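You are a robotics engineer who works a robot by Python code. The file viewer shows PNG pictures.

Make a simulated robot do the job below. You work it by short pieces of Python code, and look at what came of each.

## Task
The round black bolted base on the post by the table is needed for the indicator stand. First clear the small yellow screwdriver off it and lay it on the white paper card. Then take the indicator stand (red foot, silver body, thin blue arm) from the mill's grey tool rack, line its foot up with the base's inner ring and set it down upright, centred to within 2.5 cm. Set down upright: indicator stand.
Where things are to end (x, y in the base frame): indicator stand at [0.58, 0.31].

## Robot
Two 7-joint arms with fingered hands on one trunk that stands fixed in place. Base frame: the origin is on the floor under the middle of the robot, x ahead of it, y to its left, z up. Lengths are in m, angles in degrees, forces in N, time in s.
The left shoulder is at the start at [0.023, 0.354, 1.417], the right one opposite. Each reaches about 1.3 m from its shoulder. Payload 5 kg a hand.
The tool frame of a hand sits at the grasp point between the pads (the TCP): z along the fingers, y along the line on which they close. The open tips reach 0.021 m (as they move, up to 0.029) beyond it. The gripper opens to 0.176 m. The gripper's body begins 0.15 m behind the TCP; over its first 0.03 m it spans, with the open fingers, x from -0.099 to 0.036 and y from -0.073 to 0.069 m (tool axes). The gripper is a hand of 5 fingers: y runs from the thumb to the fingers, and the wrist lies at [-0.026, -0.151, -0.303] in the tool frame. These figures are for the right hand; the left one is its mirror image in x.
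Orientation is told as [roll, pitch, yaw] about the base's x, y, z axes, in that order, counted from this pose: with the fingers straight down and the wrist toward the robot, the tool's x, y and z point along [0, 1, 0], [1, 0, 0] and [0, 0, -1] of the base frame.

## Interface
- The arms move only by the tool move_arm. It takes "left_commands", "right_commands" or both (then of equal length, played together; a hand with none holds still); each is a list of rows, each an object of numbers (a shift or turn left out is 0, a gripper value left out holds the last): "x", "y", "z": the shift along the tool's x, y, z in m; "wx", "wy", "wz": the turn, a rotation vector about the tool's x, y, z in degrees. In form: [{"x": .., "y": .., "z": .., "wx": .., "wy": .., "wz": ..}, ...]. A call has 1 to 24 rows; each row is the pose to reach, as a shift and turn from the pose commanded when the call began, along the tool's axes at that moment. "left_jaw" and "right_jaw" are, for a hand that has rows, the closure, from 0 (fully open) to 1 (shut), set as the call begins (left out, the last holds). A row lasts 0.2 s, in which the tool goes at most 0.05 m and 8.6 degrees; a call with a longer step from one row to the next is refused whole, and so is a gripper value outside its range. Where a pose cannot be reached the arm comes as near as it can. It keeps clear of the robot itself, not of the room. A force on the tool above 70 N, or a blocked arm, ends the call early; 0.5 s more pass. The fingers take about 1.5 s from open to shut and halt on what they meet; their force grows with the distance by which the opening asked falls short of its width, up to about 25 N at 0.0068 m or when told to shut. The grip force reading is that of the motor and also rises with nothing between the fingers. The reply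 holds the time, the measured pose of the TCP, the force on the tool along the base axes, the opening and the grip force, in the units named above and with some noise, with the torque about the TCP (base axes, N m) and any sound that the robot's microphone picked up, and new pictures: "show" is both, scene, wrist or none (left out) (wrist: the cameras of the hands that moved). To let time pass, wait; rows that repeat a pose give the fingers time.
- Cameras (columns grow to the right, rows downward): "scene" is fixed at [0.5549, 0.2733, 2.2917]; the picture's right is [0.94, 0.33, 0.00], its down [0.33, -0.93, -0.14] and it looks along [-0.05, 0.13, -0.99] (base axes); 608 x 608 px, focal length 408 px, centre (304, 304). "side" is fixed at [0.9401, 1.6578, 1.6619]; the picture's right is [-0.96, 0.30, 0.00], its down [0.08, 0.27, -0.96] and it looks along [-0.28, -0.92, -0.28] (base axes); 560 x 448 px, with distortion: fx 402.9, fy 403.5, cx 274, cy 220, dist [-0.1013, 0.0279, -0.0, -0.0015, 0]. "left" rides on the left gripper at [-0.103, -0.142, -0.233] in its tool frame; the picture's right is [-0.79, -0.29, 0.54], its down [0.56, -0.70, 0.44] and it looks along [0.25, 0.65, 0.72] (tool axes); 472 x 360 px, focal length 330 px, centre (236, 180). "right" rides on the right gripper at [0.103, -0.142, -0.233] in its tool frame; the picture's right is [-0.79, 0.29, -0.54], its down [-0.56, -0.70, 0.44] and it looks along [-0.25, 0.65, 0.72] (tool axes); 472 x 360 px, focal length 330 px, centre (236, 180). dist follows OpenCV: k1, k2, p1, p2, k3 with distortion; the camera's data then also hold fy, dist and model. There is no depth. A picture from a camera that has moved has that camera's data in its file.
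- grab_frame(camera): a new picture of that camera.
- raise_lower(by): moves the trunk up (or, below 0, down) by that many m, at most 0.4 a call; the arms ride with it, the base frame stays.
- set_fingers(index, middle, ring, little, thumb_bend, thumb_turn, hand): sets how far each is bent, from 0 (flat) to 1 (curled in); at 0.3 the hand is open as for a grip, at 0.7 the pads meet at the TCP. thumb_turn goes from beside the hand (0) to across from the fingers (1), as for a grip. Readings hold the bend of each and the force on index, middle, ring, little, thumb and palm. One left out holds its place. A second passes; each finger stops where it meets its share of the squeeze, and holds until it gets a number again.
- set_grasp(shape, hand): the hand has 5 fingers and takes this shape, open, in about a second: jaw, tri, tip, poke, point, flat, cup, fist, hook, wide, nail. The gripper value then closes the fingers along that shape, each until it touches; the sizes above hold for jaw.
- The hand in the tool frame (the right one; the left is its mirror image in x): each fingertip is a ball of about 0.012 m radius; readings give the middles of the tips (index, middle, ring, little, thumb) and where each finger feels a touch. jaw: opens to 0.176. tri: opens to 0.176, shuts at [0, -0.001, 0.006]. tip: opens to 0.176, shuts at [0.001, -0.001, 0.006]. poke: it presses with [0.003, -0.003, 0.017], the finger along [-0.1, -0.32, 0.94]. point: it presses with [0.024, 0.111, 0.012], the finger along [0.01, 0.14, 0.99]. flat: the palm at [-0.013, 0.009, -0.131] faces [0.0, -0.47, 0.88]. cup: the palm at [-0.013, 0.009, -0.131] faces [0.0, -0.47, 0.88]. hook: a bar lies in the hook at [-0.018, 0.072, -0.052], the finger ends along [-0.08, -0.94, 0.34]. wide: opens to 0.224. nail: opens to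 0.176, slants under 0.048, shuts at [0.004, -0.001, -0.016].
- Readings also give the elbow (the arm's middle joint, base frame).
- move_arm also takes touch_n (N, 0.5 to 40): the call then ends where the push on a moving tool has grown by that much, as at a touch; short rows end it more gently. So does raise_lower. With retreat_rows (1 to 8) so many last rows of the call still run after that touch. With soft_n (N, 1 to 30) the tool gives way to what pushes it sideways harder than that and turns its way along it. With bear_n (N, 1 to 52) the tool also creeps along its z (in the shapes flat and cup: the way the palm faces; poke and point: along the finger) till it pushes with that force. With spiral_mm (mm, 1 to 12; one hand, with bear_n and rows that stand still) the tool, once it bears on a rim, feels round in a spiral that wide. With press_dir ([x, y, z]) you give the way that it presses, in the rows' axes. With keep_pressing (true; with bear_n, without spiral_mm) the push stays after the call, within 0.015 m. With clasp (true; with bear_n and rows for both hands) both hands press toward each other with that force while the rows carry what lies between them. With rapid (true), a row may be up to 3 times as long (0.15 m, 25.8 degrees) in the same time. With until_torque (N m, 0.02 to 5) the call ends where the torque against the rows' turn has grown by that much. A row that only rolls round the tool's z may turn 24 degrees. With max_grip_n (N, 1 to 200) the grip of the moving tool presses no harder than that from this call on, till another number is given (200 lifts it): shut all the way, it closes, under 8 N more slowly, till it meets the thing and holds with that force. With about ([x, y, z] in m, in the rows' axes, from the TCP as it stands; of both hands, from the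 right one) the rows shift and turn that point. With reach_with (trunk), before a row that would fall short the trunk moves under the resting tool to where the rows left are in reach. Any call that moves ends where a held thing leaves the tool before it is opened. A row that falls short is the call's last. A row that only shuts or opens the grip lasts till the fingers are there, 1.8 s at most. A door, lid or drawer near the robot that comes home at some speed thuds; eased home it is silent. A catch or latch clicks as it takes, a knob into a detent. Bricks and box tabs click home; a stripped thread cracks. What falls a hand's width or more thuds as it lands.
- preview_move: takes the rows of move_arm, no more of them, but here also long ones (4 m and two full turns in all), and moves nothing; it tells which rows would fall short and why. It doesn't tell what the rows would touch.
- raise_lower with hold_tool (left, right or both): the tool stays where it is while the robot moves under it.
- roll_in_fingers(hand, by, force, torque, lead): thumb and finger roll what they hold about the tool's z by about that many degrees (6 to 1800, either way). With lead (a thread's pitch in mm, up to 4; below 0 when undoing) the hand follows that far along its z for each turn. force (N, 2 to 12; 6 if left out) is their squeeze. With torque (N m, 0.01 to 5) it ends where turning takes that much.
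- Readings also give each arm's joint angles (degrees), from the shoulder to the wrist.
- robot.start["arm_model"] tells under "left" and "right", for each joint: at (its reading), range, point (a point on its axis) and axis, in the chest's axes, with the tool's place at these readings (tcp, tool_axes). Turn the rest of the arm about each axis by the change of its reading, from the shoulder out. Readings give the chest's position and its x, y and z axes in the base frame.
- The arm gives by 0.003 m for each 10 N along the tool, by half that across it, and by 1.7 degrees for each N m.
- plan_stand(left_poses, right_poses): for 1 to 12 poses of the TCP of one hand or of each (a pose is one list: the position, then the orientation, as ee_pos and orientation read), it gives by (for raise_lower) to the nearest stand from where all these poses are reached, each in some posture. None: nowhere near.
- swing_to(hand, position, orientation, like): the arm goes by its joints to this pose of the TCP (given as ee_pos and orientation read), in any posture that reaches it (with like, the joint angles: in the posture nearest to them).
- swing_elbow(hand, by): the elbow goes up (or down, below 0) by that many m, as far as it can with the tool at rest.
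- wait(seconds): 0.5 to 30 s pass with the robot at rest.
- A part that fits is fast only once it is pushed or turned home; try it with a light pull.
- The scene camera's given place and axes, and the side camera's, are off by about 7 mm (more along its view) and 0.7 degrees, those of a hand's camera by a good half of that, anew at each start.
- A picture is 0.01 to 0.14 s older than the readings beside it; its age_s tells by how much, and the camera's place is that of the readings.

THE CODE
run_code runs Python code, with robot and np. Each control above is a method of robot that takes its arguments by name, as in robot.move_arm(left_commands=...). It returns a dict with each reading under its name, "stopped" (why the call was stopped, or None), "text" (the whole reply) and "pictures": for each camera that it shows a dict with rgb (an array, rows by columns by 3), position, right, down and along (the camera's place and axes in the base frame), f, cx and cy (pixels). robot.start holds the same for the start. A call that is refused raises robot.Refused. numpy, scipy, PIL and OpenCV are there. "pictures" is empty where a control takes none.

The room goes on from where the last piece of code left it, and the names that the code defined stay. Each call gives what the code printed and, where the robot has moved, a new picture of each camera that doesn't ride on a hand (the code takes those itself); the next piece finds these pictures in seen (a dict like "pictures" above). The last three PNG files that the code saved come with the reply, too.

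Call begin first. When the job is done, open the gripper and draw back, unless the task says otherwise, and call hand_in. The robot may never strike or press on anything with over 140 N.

Request:
begin()

```text
The code runs in /workdir/runs/start0.
time: 0.0
left_ee_pos: [0.5147, 0.7178, 1.6984]
left_orientation: [-0.1, 0.0, -0.1]
left_contact_force: [-0.6, -0.1, -0.3]
left_wrist_torque: [0.04, 0.04, -0.05]
left_gripper_width: 0.1759
left_grasp_force: 0.2
left_shape: jaw
left_bend: [0.3, 0.3, 0.3, 0.3, 0.3, 0.97]
left_finger forces: [0.1, 0.1, 0.1, 0.0, 0.0, 0.0]
left_fingertips: [[-0.012, 0.1, 0.0068], [0.0193, 0.0995, 0.0068], [0.0478, 0.1012, 0.0002], [0.0749, 0.0978, -0.0323], [0.0007, -0.1009, 0.0045]]
left_joint angles: [13.5, 122.1, 26.9, 82.0, 118.8, -92.2, 6.9]
left_elbow: [-0.0074, 0.771, 1.695]
right_ee_pos: [0.5614, 0.0254, 1.7067]
right_orientation: [0.0, -0.1, -0.1]
right_contact_force: [0.3, 0.9, 0.0]
right_wrist_torque: [0.02, 0.04, -0.06]
right_gripper_width: 0.1755
right_grasp_force: 0.1
right_shape: jaw
right_bend: [0.3, 0.3, 0.3, 0.3, 0.3, 0.97]
right_finger forces: [0.0, 0.0, 0.1, 0.0, 0.0, 0.0]
right_fingertips: [[0.011, 0.1004, 0.0058], [-0.0192, 0.1003, 0.0061], [-0.0479, 0.1009, 0.0001], [-0.0754, 0.0976, -0.0325], [0.0, -0.1009, 0.0042]]
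right_joint angles: [141.7, 10.6, -78.3, 80.3, -79.3, 105.9, -107.5]
right_elbow: [0.331, -0.4138, 1.8106]
trunk travel left (down, up): [-0.575, 0.226]
chest position: [0.0237, 0.0007, 1.4173]
chest axes: [[0.9996, -0.0002, -0.027], [0.0002, 1.0, -0.0002], [0.027, 0.0001, 0.9996]]
at 0 s; pictures: scene, side
```

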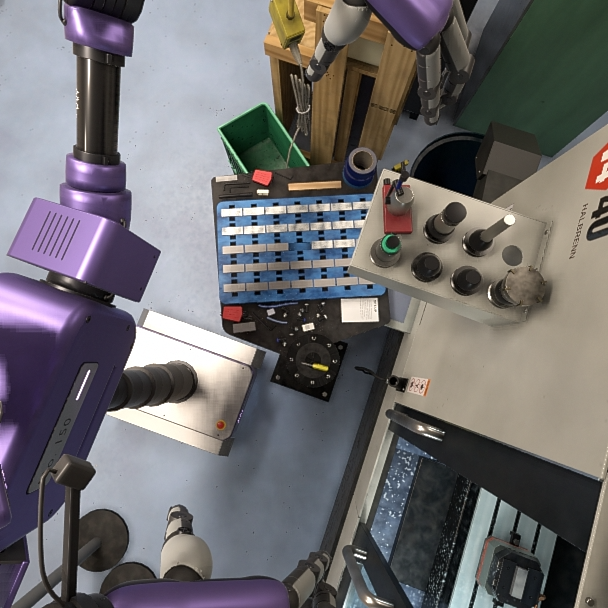

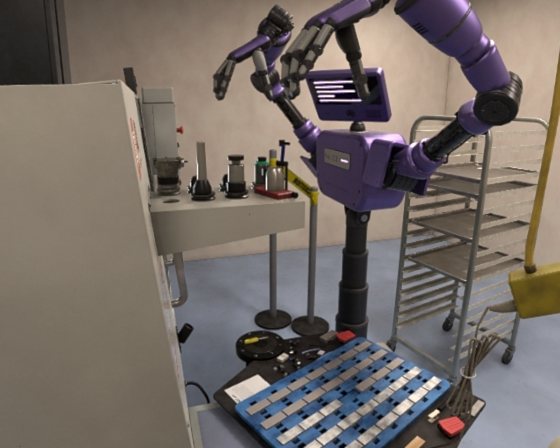

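```python
from PIL import Image
import cv2
print(robot.start.keys())
print(robot.start['arm_model'])
P=robot.start['pictures']
for k,v in P.items():
    print(k,{a:b for a,b in v.items() if a!='rgb'})
def crop(img,box,s,name):
    im=Image.fromarray(img).crop(box); im=im.resize((im.width*s,im.height*s),Image.BICUBIC); im.save(name)
crop(P['scene']['rgb'],(250,280,410,420),6,'a.png')
crop(P['scene']['rgb'],(340,140,480,300),6,'b.png')
crop(P['side']['rgb'],(180,120,340,240),6,'c.png')
```

```text
dict_keys(['stopped', 'text', 'time', 'left_ee_pos', 'left_orientation', 'left_contact_force', 'left_wrist_torque', 'left_gripper_width', 'left_grasp_force', 'left_shape', 'left_bend', 'left_finger forces', 'left_fingertips', 'left_joint angles', 'left_elbow', 'right_ee_pos', 'right_orientation', 'right_contact_force', 'right_wrist_torque', 'right_gripper_width', 'right_grasp_force', 'right_shape', 'right_bend', 'right_finger forces', 'right_fingertips', 'right_joint angles', 'right_elbow', 'trunk travel left (down, up)', 'chest position', 'chest axes', 'pictures', 'arm_model'])
{'left': {'at': [13.49, 122.13, 26.94, 81.95, 118.75, -92.18, 6.89], 'range': [[-66.0, 170.0], [-23.0, 147.0], [-147.0, 147.0], [2.0, 144.0], [-164.0, 164.0], [-115.0, 115.0], [-172.0, 172.0]], 'point': [[-0.0002, 0.2682, 0.0002], [-0.0002, 0.3539, 0.0003], [-0.0199, 0.4807, 0.0775], [-0.0375, 0.7677, 0.2794], [0.0633, 0.7821, 0.3921], [0.2961, 0.7444, 0.5984], [0.331, 0.7445, 0.5559]], 'axis': [[0.0, -1.0, -0.0002], [0.969, 0.0, 0.247], [0.1314, -0.8467, -0.5155], [0.6255, 0.4743, -0.6195], [-0.7431, 0.1201, -0.6583], [-0.0924, -0.9928, -0.0769], [-0.634, -0.0009, 0.7734]], 'slides': [False, False, False, False, False, False, False], 'tcp': [0.4591, 0.7185, 0.3022], 'tool_axes': [[-0.0004, 1.0, 0.0008],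 [0.9992, 0.0003, 0.0409], [0.0409, 0.0008, -0.9992]]}, 'right': {'at': [141.66, 10.58, -78.31, 80.28, -79.26, 105.89, -107.48], 'range': [[-66.0, 170.0], [-23.0, 147.0], [-147.0, 147.0], [2.0, 144.0], [-164.0, 164.0], [-115.0, 115.0], [-172.0, 172.0]], 'point': [[-0.0002, -0.2686, 0.0002], [-0.0002, -0.3543, 0.0001], [0.0895, -0.3818, 0.1169], [0.2968, -0.4106, 0.3991], [0.3262, -0.2879, 0.4838], [0.3421, -0.0004, 0.6072], [0.377, -0.0004, 0.5647]], 'axis': [[0.0, -1.0, -0.0002], [0.7931, 0.0001, -0.6091], [0.5987, -0.1836, 0.7796], [-0.7993, -0.1993, 0.5669], [0.0506, 0.9177, 0.3939], [-0.7372, 0.3004, -0.6052], [0.6342, -0.0013, -0.7732]], 'slides': [False, False, False, False, False, False, False], 'tcp': [0.5052, 0.0254, 0.311], 'tool_axes': [[0.0009, 1.0, -0.001], [0.9992, -0.0009, 0.0412], [0.0412, -0.001, -0.9992]]}}
scene {'position': array([0.5549, 0.2733, 2.2917]), 'right': array([0.9441, 0.3295, 0.    ]), 'down': array([ 0.3263, -0.9347, -0.1408]), 'along': array([-0.0464,  0.1329, -0.99  ]), 'f': 408.5, 'cx': 304.0, 'cy': 304.0, 'age_s': 0.098}
right {'position': array([0.4184, 0.1288, 1.938 ]), 'right': array([ 0.2852, -0.7906,  0.542 ]), 'down': array([-0.7031, -0.5569, -0.4422]), 'along': array([ 0.6514, -0.2548, -0.7147]), 'f': 329.6, 'cx': 236.0, 'cy': 180.0, 'age_s': 0.083}
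left {'position': array([0.3737, 0.6162, 1.9321]), 'right': array([-0.287 , -0.7908, -0.5407]), 'down': array([-0.7022,  0.5576, -0.4428]), 'along': array([ 0.6516,  0.2526, -0.7153]), 'f': 329.6, 'cx': 236.0, 'cy': 180.0, 'age_s': 0.069}
side {'position': array([0.9401, 1.6578, 1.6619]), 'right': array([-0.9554,  0.2954,  0.    ]), 'down': array([ 0.0832,  0.2691, -0.9595]), 'along': array([-0.2834, -0.9167, -0.2817]), 'f': 402.9, 'cx': 274.0, 'cy': 220.0, 'fy': 403.5, 'dist': array([-0.1013,  0.0279, -0.    , -0.0015,  0.    ]), 'model': 'radial', 'age_s': 0.083}
at 0 s; pictures: a.png, b.png, c.png
```

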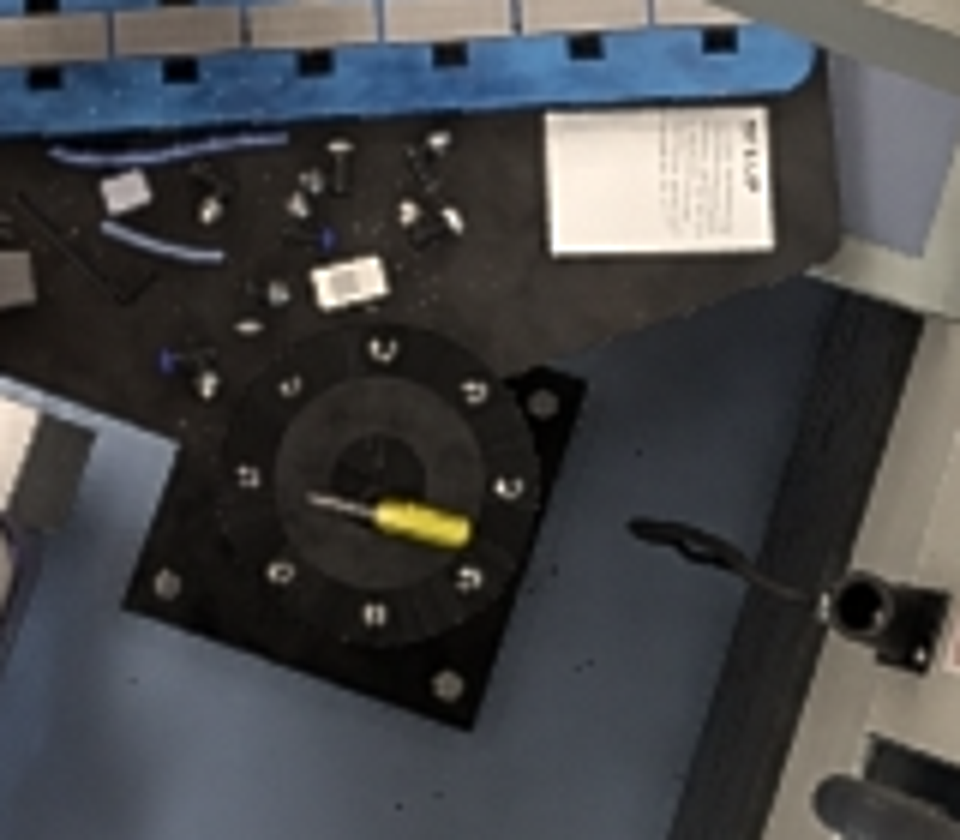

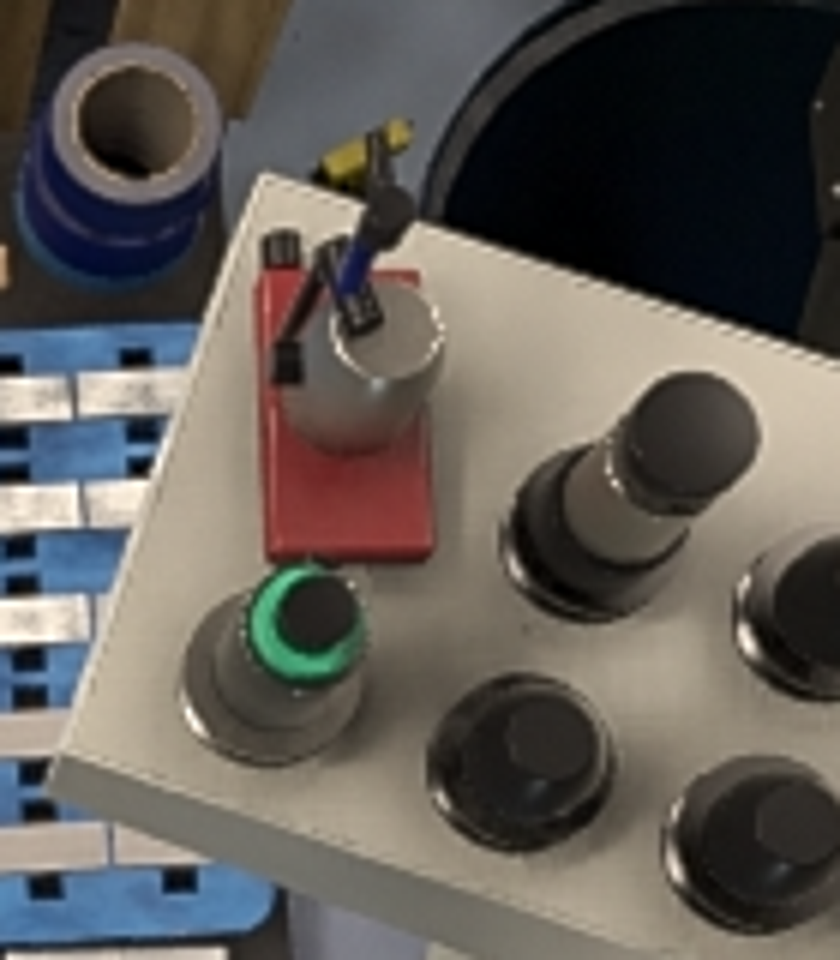

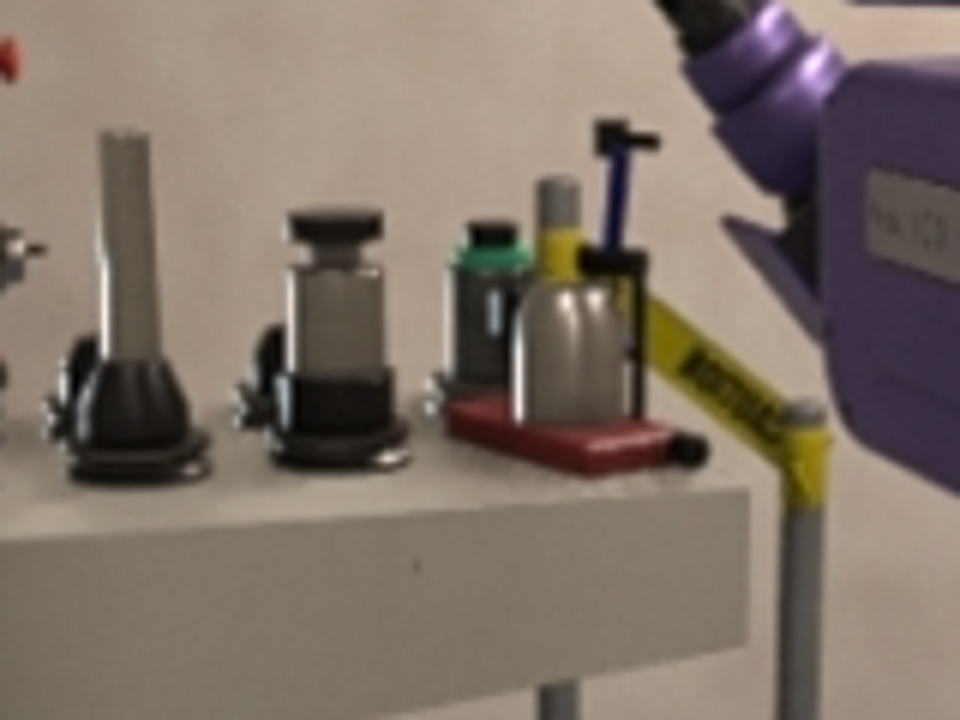

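```python
crop(P['left']['rgb'],(0,0,472,360),2,'a.png')
crop(P['right']['rgb'],(0,0,472,360),2,'b.png')
crop(P['side']['rgb'],(200,310,360,430),6,'c.png')
```

```text
at 0 s; pictures: a.png, b.png, c.png
```

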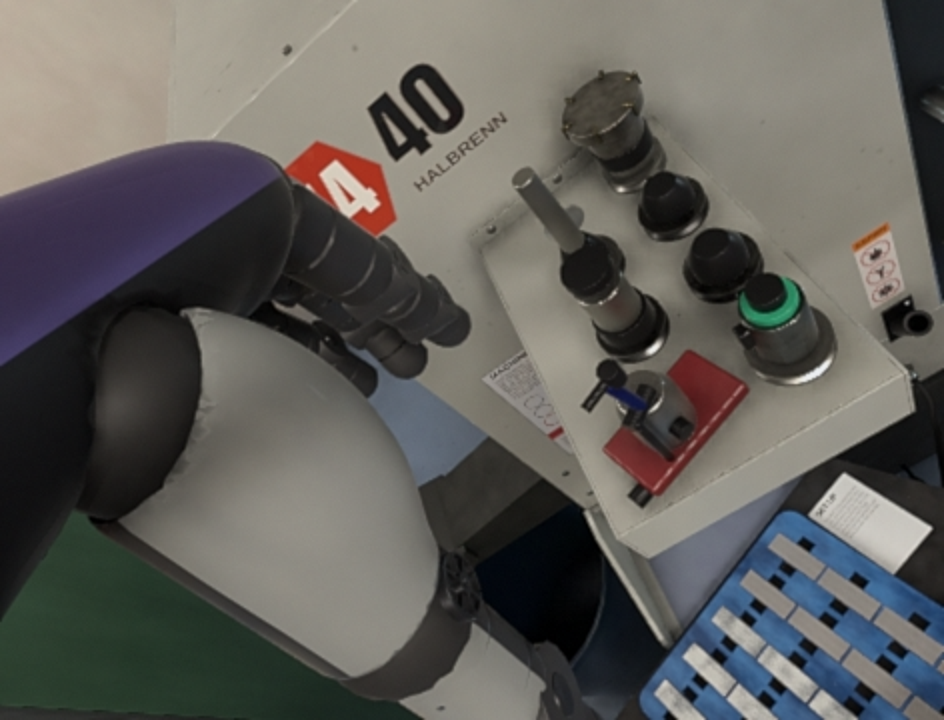

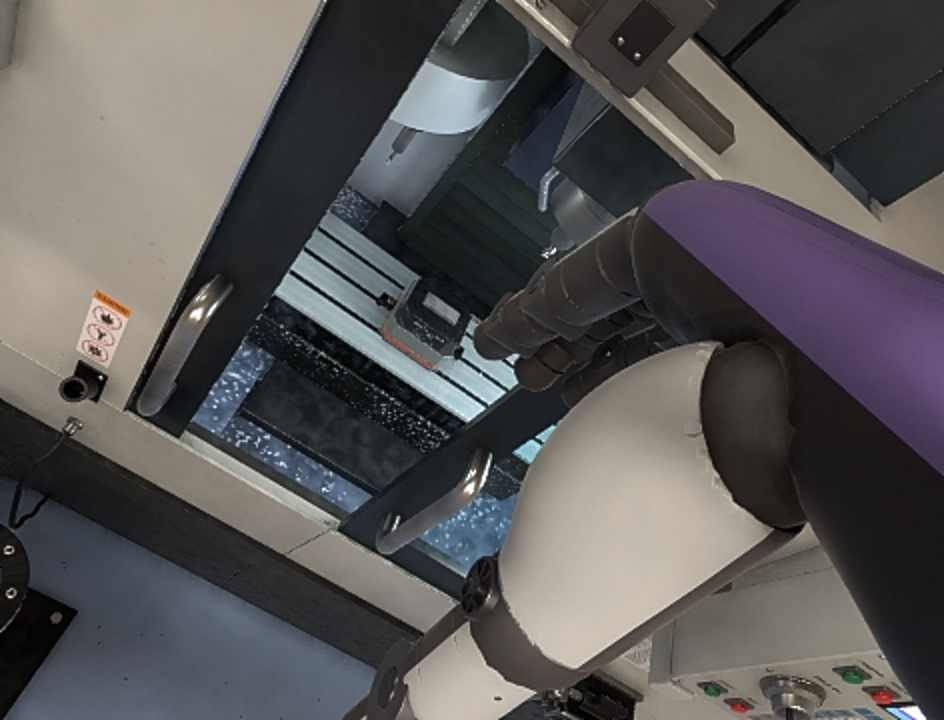

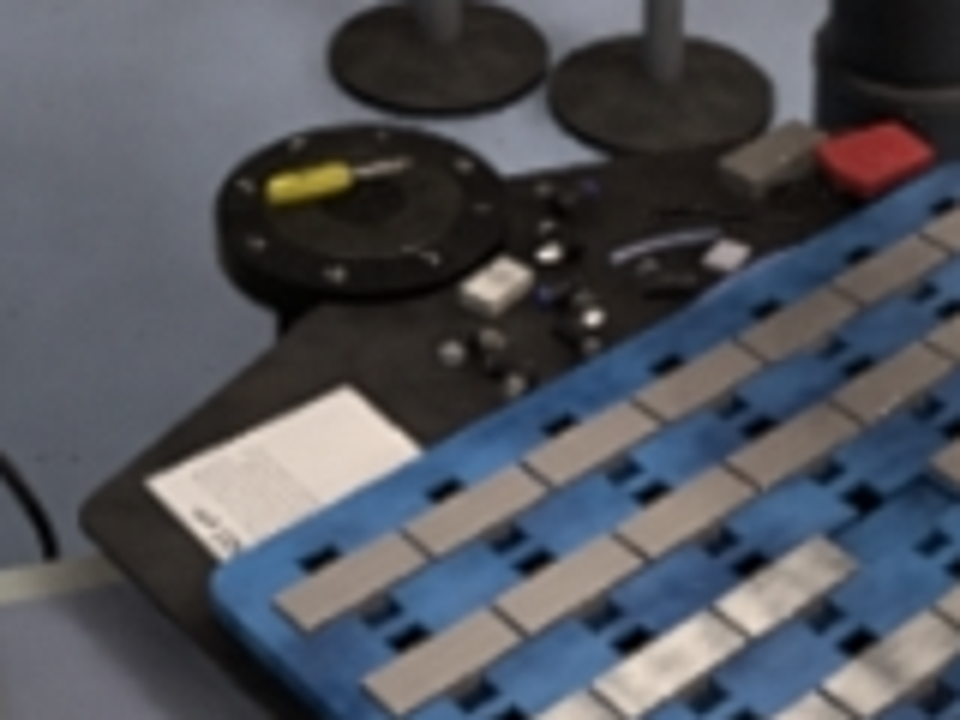

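```python
from scipy.spatial.transform import Rotation as Rot
np.set_printoptions(precision=4,suppress=True,linewidth=160)
def ray(c,u,v):
    fx=c['f'];fy=c.get('fy',fx)
    if 'dist' in c:
        K=np.array([[fx,0,c['cx']],[0,fy,c['cy']],[0,0,1]])
        x,y=cv2.undistortPoints(np.array([[[u,v]]],float),K,np.array(c['dist']))[0,0]
    else: x=(u-c['cx'])/fx;y=(v-c['cy'])/fy
    d=np.array(c['along'])+x*np.array(c['right'])+y*np.array(c['down'])
    return np.array(c['position']),d/np.linalg.norm(d)
def proj(c,p):
    q=np.array(p)-c['position'];z=q@c['along'];x=q@c['right']/z;y=q@c['down']/z
    if 'dist' in c:
        k1,k2,p1,p2,k3=c['dist'];r2=x*x+y*y;f=1+k1*r2+k2*r2*r2+k3*r2**3
        x,y=x*f+2*p1*x*y+p2*(r2+2*x*x),y*f+p1*(r2+2*y*y)+2*p2*x*y
    return np.array([c['cx']+c['f']*x,c['cy']+c.get('fy',c['f'])*y])
def tri(*obs):
    A=np.zeros((3,3));b=np.zeros(3);rs=[]
    for c,u,v in obs:
        o,d=ray(c,u,v);M=np.eye(3)-np.outer(d,d);A+=M;b+=M@o;rs.append((o,M))
    p=np.linalg.solve(A,b)
    return p,np.array([np.linalg.norm(M@(p-o)) for o,M in rs])
def onz(c,u,v,z):
    o,d=ray(c,u,v);return o+d*(z-o[2])/d[2]
S=P['scene'];D=P['side'];L=P['left']
sa=lambda u,v:(S,250+u/6,280+v/6)
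sb=lambda u,v:(S,340+u/6,140+v/6)
da=lambda u,v:(D,200+u/6,310+v/6)
db=lambda u,v:(D,180+u/6,120+v/6)
l0=lambda u,v:(L,u/2,v/2)
print('butt',tri(sa(470,531),da(268,190)))
print('front',tri(sa(378,516),da(353,175)))
print('tip',tri(sa(308,497),da(410,162)))
print('base c',tri(sa(379,483),da(365,203)))
print('card',tri(sa(553,254),da(345,386),l0(932,527)))
print('card',tri(sa(773,248),da(146,482),l0(843,473)))
print('card',tri(sa(766,108),l0(808,514)))
print('card',tri(sa(546,115),l0(897,572)))
print('rack',tri(sb(262,175),l0(620,538)))
print('rack',tri(sb(62,758),l0(906,371)))
print('rack',tri(sb(262,175),l0(620,538),db(748,487)))
print('foot',tri(sb(432,550),l0(692,351),db(448,403)))
print('foot',tri(sb(268,553),l0(747,388)))
print('foot',tri(sb(417,272),l0(604,449),db(585,447)))
print('foot',tri(sb(258,275),l0(657,492),db(680,430)))
print('body top',tri(sb(388,330),l0(643,394),db(568,285)))
print('arm top',tri(sb(388,212),l0(610,372),db(612,130)))
print('green top',tri(sb(318,612),l0(766,288),db(493,225)))
print('holder top',tri(sb(692,433),l0(585,270),db(336,215)))
```

```text
butt (array([0.6436, 0.2822, 0.7415]), array([0.0054, 0.0054]))
front (array([0.5844, 0.2727, 0.736 ]), array([0.0076, 0.0076]))
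tip (array([0.5409, 0.2689, 0.7356]), array([0.0057, 0.0057]))
base c (array([0.5799, 0.292 , 0.7251]), array([0.0061, 0.0061]))
card (array([0.6423, 0.4634, 0.7198]), array([0.0026, 0.009 , 0.0087]))
card (array([0.7747, 0.5144, 0.7206]), array([0.002 , 0.0099, 0.009 ]))
card (array([0.7405, 0.5942, 0.7547]), array([0.0005, 0.0005]))
card (array([0.6083, 0.5414, 0.7625]), array([0.0014, 0.0014]))
rack (array([0.5822, 0.7346, 1.4308]), array([0.0001, 0.0001]))
rack (array([0.5813, 0.4975, 1.4363]), array([0.0004, 0.0004]))
rack (array([0.5811, 0.7384, 1.4234]), array([0.0015, 0.0045, 0.0057]))
foot (array([0.6794, 0.6103, 1.4424]), array([0.004 , 0.0064, 0.0085]))
foot (array([0.6268, 0.5894, 1.4488]), array([0.0004, 0.0004]))
foot (array([0.6456, 0.7125, 1.4404]), array([0.0014, 0.0058, 0.007 ]))
foot (array([0.5923, 0.6918, 1.439 ]), array([0.0009, 0.0039, 0.0037]))
body top (array([0.6351, 0.6569, 1.5001]), array([0.0026, 0.0052, 0.0066]))
arm top (array([0.6177, 0.6614, 1.5681]), array([0.0014, 0.0072, 0.008 ]))
green top (array([0.6407, 0.5483, 1.5156]), array([0.0033, 0.0087, 0.0097]))
holder top (array([0.7348, 0.6401, 1.535 ]), array([0.0017, 0.0076, 0.009 ]))
at 0 s; pictures: none, as the robot has not moved
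```

```python
crop(P['scene']['rgb'],(200,0,500,200),4,'a.png')
crop(P['side']['rgb'],(380,100,560,448),3,'b.png')
crop(P['side']['rgb'],(100,0,400,340),3,'c.png')
print('yellow nozzle',tri((S,296,52),(D,489,309)))
print('yellow body',tri((S,286,20),(D,540,290)))
print('rack far',onz(S,545,220,1.425),onz(S,530,315,1.425))
print('base centre on z',onz(*sa(379,483),0.73),onz(*sa(379,483),0.70))
```

```text
yellow nozzle (array([0.2581, 1.077 , 1.2446]), array([0.0134, 0.0134]))
yellow body (array([0.2026, 1.1307, 1.2984]), array([0.002, 0.002]))
rack far [0.9548 0.7418 1.425 ] [0.9776 0.5262 1.425 ]
base centre on z [0.5857 0.2903 0.73  ] [0.5863 0.2907 0.7   ]
at 0 s; pictures: a.png, b.png, c.png
```

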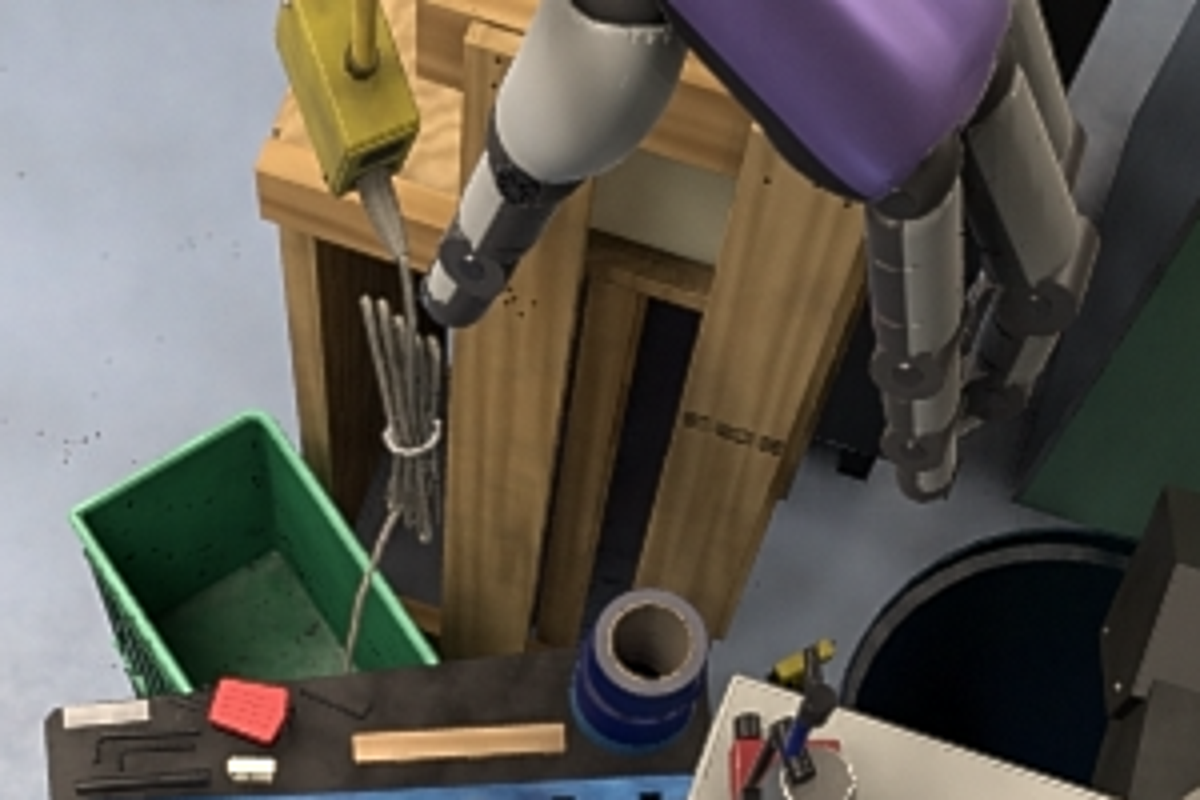

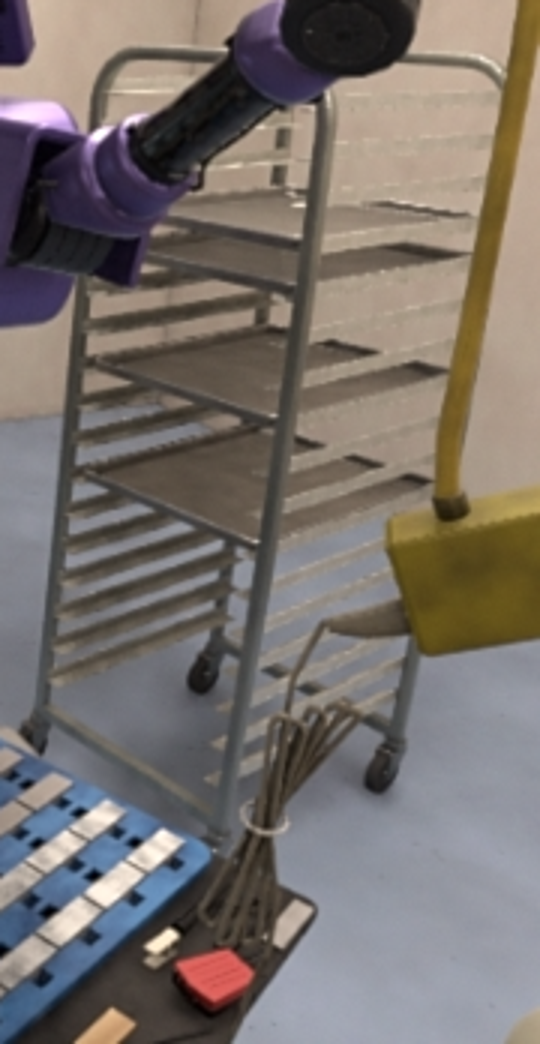

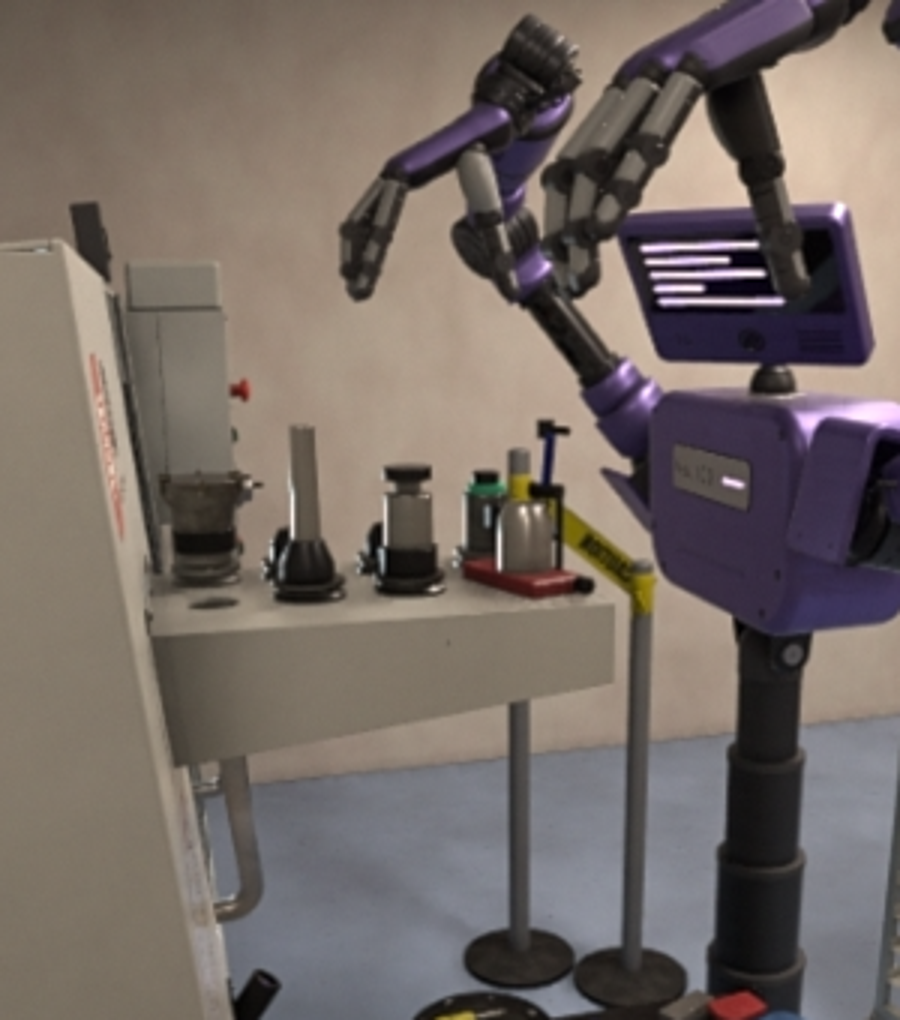

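```python
R0=np.array([[0,1,0],[1,0,0],[0,0,-1]],float).T
def RofO(o): return Rot.from_euler('xyz',o,degrees=True).as_matrix()@R0
def OofR(R): return Rot.from_matrix(R@R0.T).as_euler('xyz',degrees=True)
st=dict(robot.start)
def upd(r):
    global st
    st=r;return r
def pose(h): return np.array(st[h+'_ee_pos']),RofO(st[h+'_orientation'])
def mkrows(h,p,R,step=0.035,ang=6,n=None,frm=None):
    p0,Rr=pose(h) if frm is None else frm
    d=Rr.T@(np.array(p)-p0);w=Rot.from_matrix(Rr.T@R).as_rotvec(degrees=True)
    if n is None: n=max(1,int(np.ceil(max(np.linalg.norm(d)/step,np.linalg.norm(w)/ang))))
    return [dict(zip(('x','y','z','wx','wy','wz'),map(float,np.r_[d,w]*(i+1)/n))) for i in range(n)]
def show(h):
    print('t',st['time'],'stop',st['stopped'],'pos',st[h+'_ee_pos'],'ori',st[h+'_orientation'],'F',st[h+'_contact_force'],'T',st[h+'_wrist_torque'],'w',st[h+'_gripper_width'],'gf',st[h+'_grasp_force'],'\n   q',st[h+'_joint angles'],'elb',st[h+'_elbow'],'chest',st['chest position'],'ff',st[h+'_finger forces'])
def go(h,p,o=None,step=0.035,ang=6,hold=0,quiet=False,**kw):
    R=pose(h)[1] if o is None else (RofO(o) if np.ndim(o)==1 else o)
    while True:
        rows=mkrows(h,p,R,step,ang)
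        last=len(rows)+hold<=24
        rows=rows+[rows[-1]]*hold if last else rows[:min(20,len(rows)-1)]
        r=upd(robot.move_arm(**{h+'_commands':rows},**kw))
        if last or r['stopped']: break
    if not quiet: show(h)
    return r
def prev(h,*wps):
    rows=[]
    for p,o in wps:
        R=RofO(o) if np.ndim(o)==1 else o
        rows+=mkrows(h,p,R,n=1)
    r=robot.preview_move(**{h+'_commands':rows});print(r['text']);return r
views={'left':[],'right':[]}
def snap(h,name=None,s=2):
    r=robot.grab_frame(camera=h);c=r['pictures'][h]
    if h in views: views[h].append(c)
    if name: crop(c['rgb'],(0,0,c['rgb'].shape[1],c['rgb'].shape[0]),s,name)
    return c
views['left'].append(P['left']);views['right'].append(P['right'])
prev('left',([0.50,0.78,1.66],[0,0,0]),([0.42,0.74,1.62],[0,-15,0]))
r=go('left',[0.50,0.76,1.65],[0,0,0]);print(r['text'])
c=snap('left','a.png');print({a:b for a,b in c.items() if a!='rgb'})
```

```text
every row is in reach
left fingertips at the last pose, as now bent (base frame): [[0.516, 0.73, 1.641], [0.516, 0.76, 1.64], [0.515, 0.789, 1.647], [0.504, 0.816, 1.677], [0.321, 0.741, 1.59]]
t 1.8 stop None pos [0.4972, 0.7618, 1.6514] ori [0.0, 0.0, -0.1] F [0.1, 0.8, 0.8] T [-0.14, 0.0, 0.0] w 0.1759 gf 0.1 
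   q [19.5, 115.1, 23.1, 85.8, 113.4, -93.8, 5.6] elb [-0.0183, 0.7981, 1.6408] chest [0.0228, 0.0, 1.4166] ff [0.0, 0.0, 0.0, 0.0, 0.0, 0.0]
time: 1.8
left_ee_pos: [0.4972, 0.7618, 1.6514]
left_orientation: [0.0, 0.0, -0.1]
left_contact_force: [0.1, 0.8, 0.8]
left_wrist_torque: [-0.14, 0.0, 0.0]
left_gripper_width: 0.1759
left_grasp_force: 0.1
left_shape: jaw
left_bend: [0.3, 0.3, 0.3, 0.3, 0.3, 0.97]
left_finger forces: [0.0, 0.0, 0.0, 0.0, 0.0, 0.0]
left_fingertips: [[-0.012, 0.1, 0.0068], [0.0193, 0.0995, 0.0068], [0.0478, 0.1012, 0.0002], [0.0749, 0.0978, -0.0323], [0.0007, -0.1009, 0.0045]]
left_joint angles: [19.5, 115.1, 23.1, 85.8, 113.4, -93.8, 5.6]
left_elbow: [-0.0183, 0.7981, 1.6408]
right_ee_pos: [0.5609, 0.0261, 1.7059]
right_orientation: [0.0, -0.1, -0.1]
right_contact_force: [-0.4, 0.5, -0.7]
right_wrist_torque: [0.02, -0.01, -0.03]
right_gripper_width: 0.1755
right_grasp_force: 0.1
right_shape: jaw
right_bend: [0.3, 0.3, 0.3, 0.3, 0.3, 0.97]
right_finger forces: [0.1, 0.0, 0.0, 0.1, 0.1, 0.0]
right_fingertips: [[0.011, 0.1004, 0.0058], [-0.0192, 0.1003, 0.0061], [-0.0479, 0.1009, 0.0001], [-0.0754, 0.0976, -0.0325], [0.0, -0.1009, 0.0042]]
right_joint angles: [141.6, 10.6, -78.3, 80.4, -79.2, 105.9, -107.4]
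right_elbow: [0.3319, -0.4117, 1.807]
left joints allow a turn about the tool's z of: [70.0, -110.0]
trunk travel left (down, up): [-0.575, 0.226]
chest position: [0.0228, 0.0, 1.4166]
chest axes: [[0.9996, -0.0002, -0.0265], [0.0002, 1.0, -0.0002], [0.0265, 0.0002, 0.9996]]
{'position': array([0.354 , 0.6605, 1.883 ]), 'right': array([-0.2865, -0.7908, -0.5409]), 'down': array([-0.702 ,  0.5575, -0.4433]), 'along': array([ 0.6521,  0.2527, -0.7148]), 'f': 329.6, 'cx': 236.0, 'cy': 180.0, 'age_s': 0.085}
at 2 s; pictures: scene, side, a.png
```

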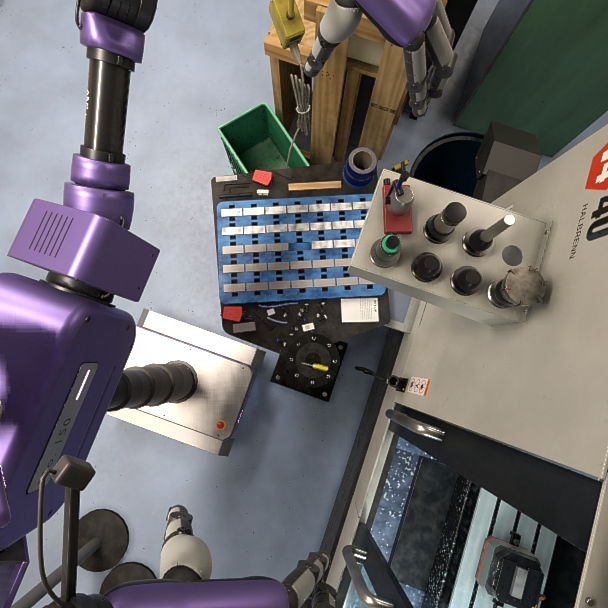

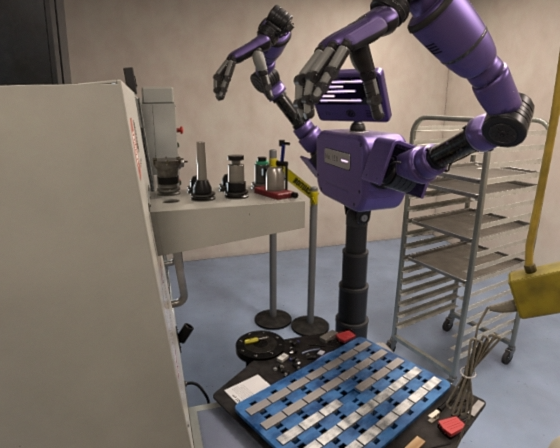

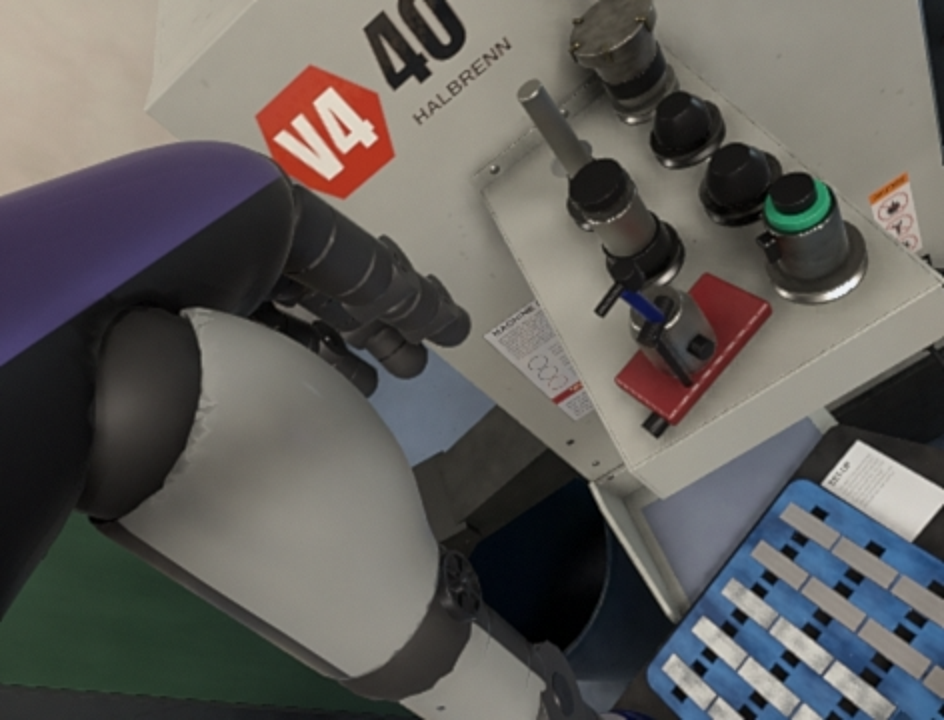

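```python
prev('left',([0.52,0.78,1.58],[0,-30,0]),([0.52,0.79,1.55],[0,-45,0]))
go('left',[0.53,0.78,1.58],[0,-25,0],hold=2);c=snap('left','a.png')
go('left',[0.55,0.79,1.54],[0,-45,0],hold=2);c=snap('left','b.png')
```

```text
every row is in reach
left fingertips at the last pose, as now bent (base frame): [[0.596, 0.779, 1.616], [0.596, 0.809, 1.615], [0.592, 0.838, 1.621], [0.567, 0.864, 1.642], [0.452, 0.789, 1.475]]
t 4.6 stop None pos [0.5298, 0.7788, 1.5793] ori [0.0, -24.8, 0.3] F [-0.4, 0.3, 0.3] T [0.04, -0.04, 0.06] w 0.176 gf 0.1 
   q [37.6, 75.8, 34.5, 107.8, 79.7, -101.5, 9.6] elb [0.1083, 0.8413, 1.3517] chest [0.023, -0.0005, 1.4169] ff [0.0, 0.0, 0.0, 0.0, 0.0, 0.0]
t 6.1 stop None pos [0.552, 0.7908, 1.5402] ori [0.1, -45.2, -0.2] F [-0.4, 0.2, 0.7] T [-0.03, 0.03, 0.01] w 0.176 gf 0.1 
   q [31.3, 53.1, 52.6, 119.2, 68.7, -95.6, -1.6] elb [0.1824, 0.77, 1.1911] chest [0.0232, 0.0001, 1.4169] ff [0.0, 0.0, 0.0, 0.0, 0.0, 0.1]
at 6 s; pictures: scene, side, a.png, b.png
```

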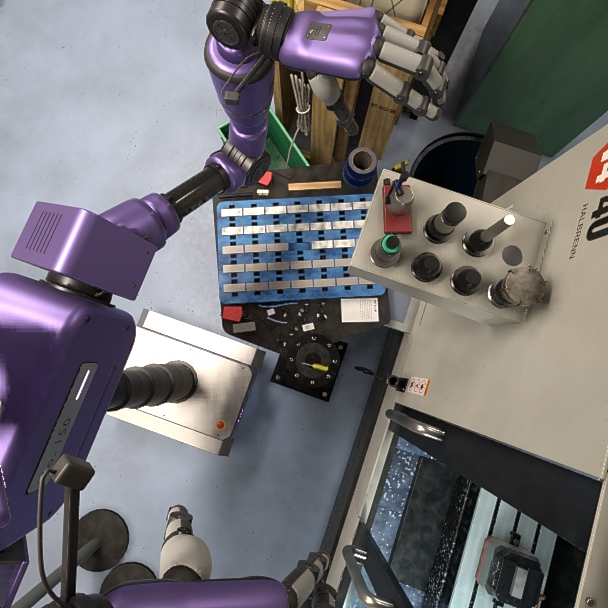

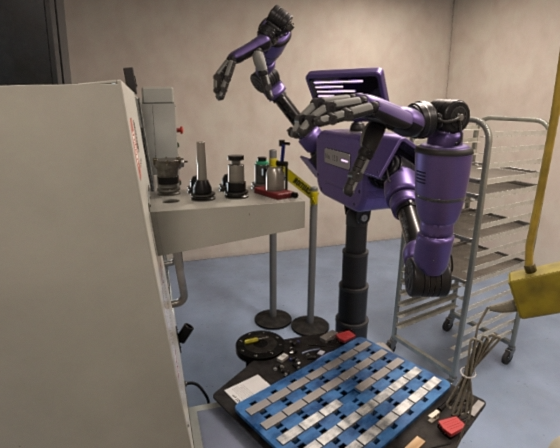

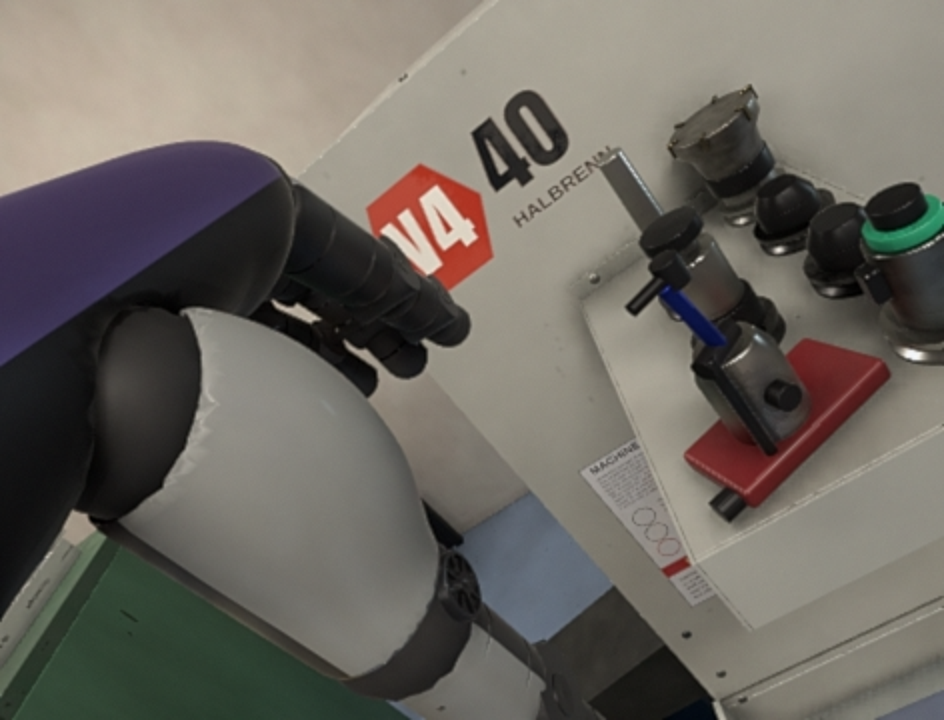

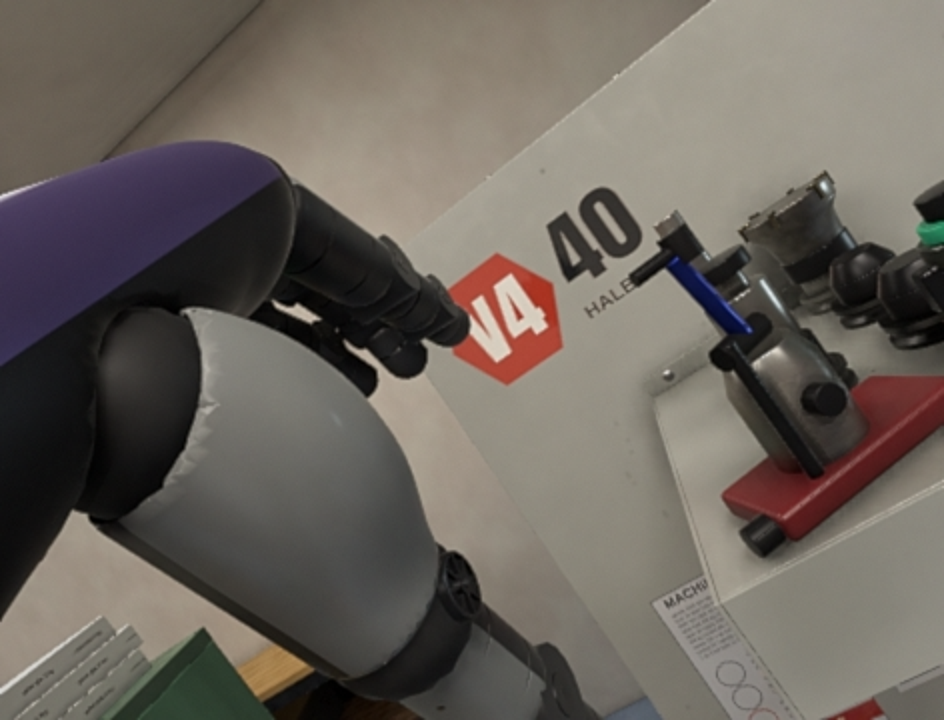

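```python
prev('left',([0.44,0.78,1.50],[0,-35,0]),([0.42,0.76,1.35],[0,-25,-15]),([0.42,0.68,1.15],[0,-10,-35]),([0.48,0.45,1.0],[0,0,-60]),([0.6,0.3,0.9],[0,0,-82]),([0.61,0.29,0.74],[0,0,-82]),([0.69,0.53,0.73],[0,0,-69]))
go('left',[0.44,0.78,1.50],[0,-35,0])
go('left',[0.42,0.76,1.35],[0,-22,-15])
```

```text
every row is in reach
left fingertips at the last pose, as now bent (base frame): [[0.716, 0.434, 0.724], [0.744, 0.445, 0.723], [0.771, 0.454, 0.73], [0.795, 0.467, 0.762], [0.654, 0.626, 0.726]]
t 7.4 stop None pos [0.4396, 0.7796, 1.4993] ori [0.4, -36.2, 0.1] F [-1.1, 0.7, 0.7] T [-0.05, -0.01, 0.02] w 0.1755 gf 0.0 
   q [14.9, 58.7, 70.2, 123.7, 80.5, -103.9, 3.7] elb [0.0918, 0.7973, 1.1965] chest [0.0228, 0.0019, 1.4163] ff [0.0, 0.0, 0.0, 0.0, 0.1, 0.0]
t 9.5 stop None pos [0.4179, 0.7614, 1.3506] ori [-0.8, -21.0, -15.2] F [-0.1, -0.4, 0.6] T [-0.01, 0.03, -0.03] w 0.1755 gf 0.1 
   q [-0.2, 53.2, 72.4, 119.8, 91.9, -106.9, -9.5] elb [0.0287, 0.7762, 1.1442] chest [0.0234, 0.0002, 1.4175] ff [0.0, 0.0, 0.0, 0.1, 0.1, 0.0]
at 10 s; pictures: scene, side
```

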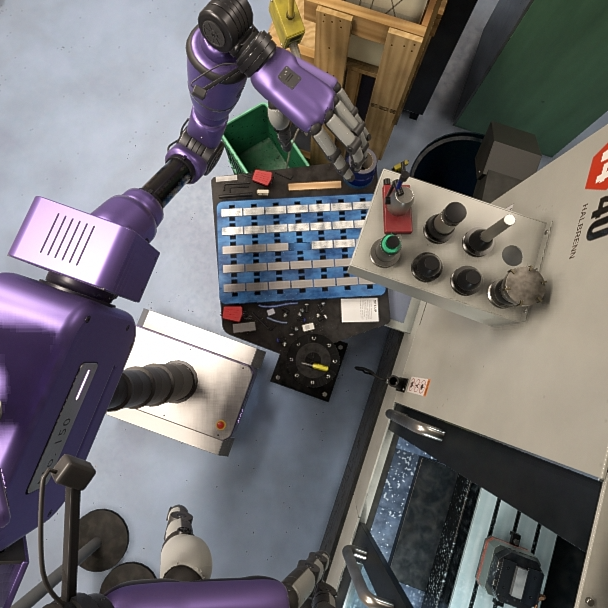

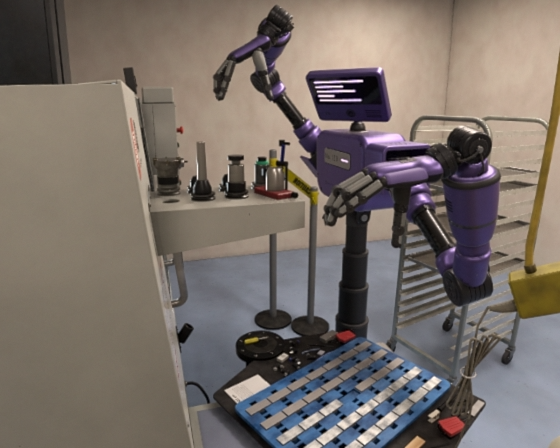

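```python
for u,v in [(507,364),(392,350),(447,331),(455,395)]: print(onz(D,u,v,0))
go('left',[0.43,0.66,1.18],[0,-10,-30])
go('left',[0.48,0.48,1.04],[0,0,-50],hold=2);c=snap('left','a.png')
```

```text
[-1.2188  0.0062  0.    ]
[-0.568  -0.4016  0.    ]
[-1.1093 -0.4763  0.    ]
[-0.6715  0.1306  0.    ]
t 11.7 stop None pos [0.4322, 0.6605, 1.1799] ori [0.2, -10.0, -29.8] F [-0.1, -0.4, -0.4] T [0.04, 0.01, -0.02] w 0.1755 gf 0.1 
   q [-14.9, 46.3, 60.5, 128.5, 91.2, -97.7, -19.7] elb [-0.0447, 0.7367, 1.1015] chest [0.0232, 0.0013, 1.4173] ff [0.0, 0.0, 0.1, 0.0, 0.1, 0.1]
t 14.1 stop None pos [0.4795, 0.4785, 1.0394] ori [0.0, 0.1, -49.8] F [0.1, -0.2, -0.2] T [0.03, 0.03, -0.01] w 0.1756 gf 0.0 
   q [-9.4, 53.6, 22.1, 133.6, 80.8, -84.9, -20.0] elb [0.0062, 0.7651, 1.1302] chest [0.0234, 0.0012, 1.4173] ff [0.0, 0.0, 0.0, 0.0, 0.0, 0.1]
at 14 s; pictures: scene, side, a.png
```

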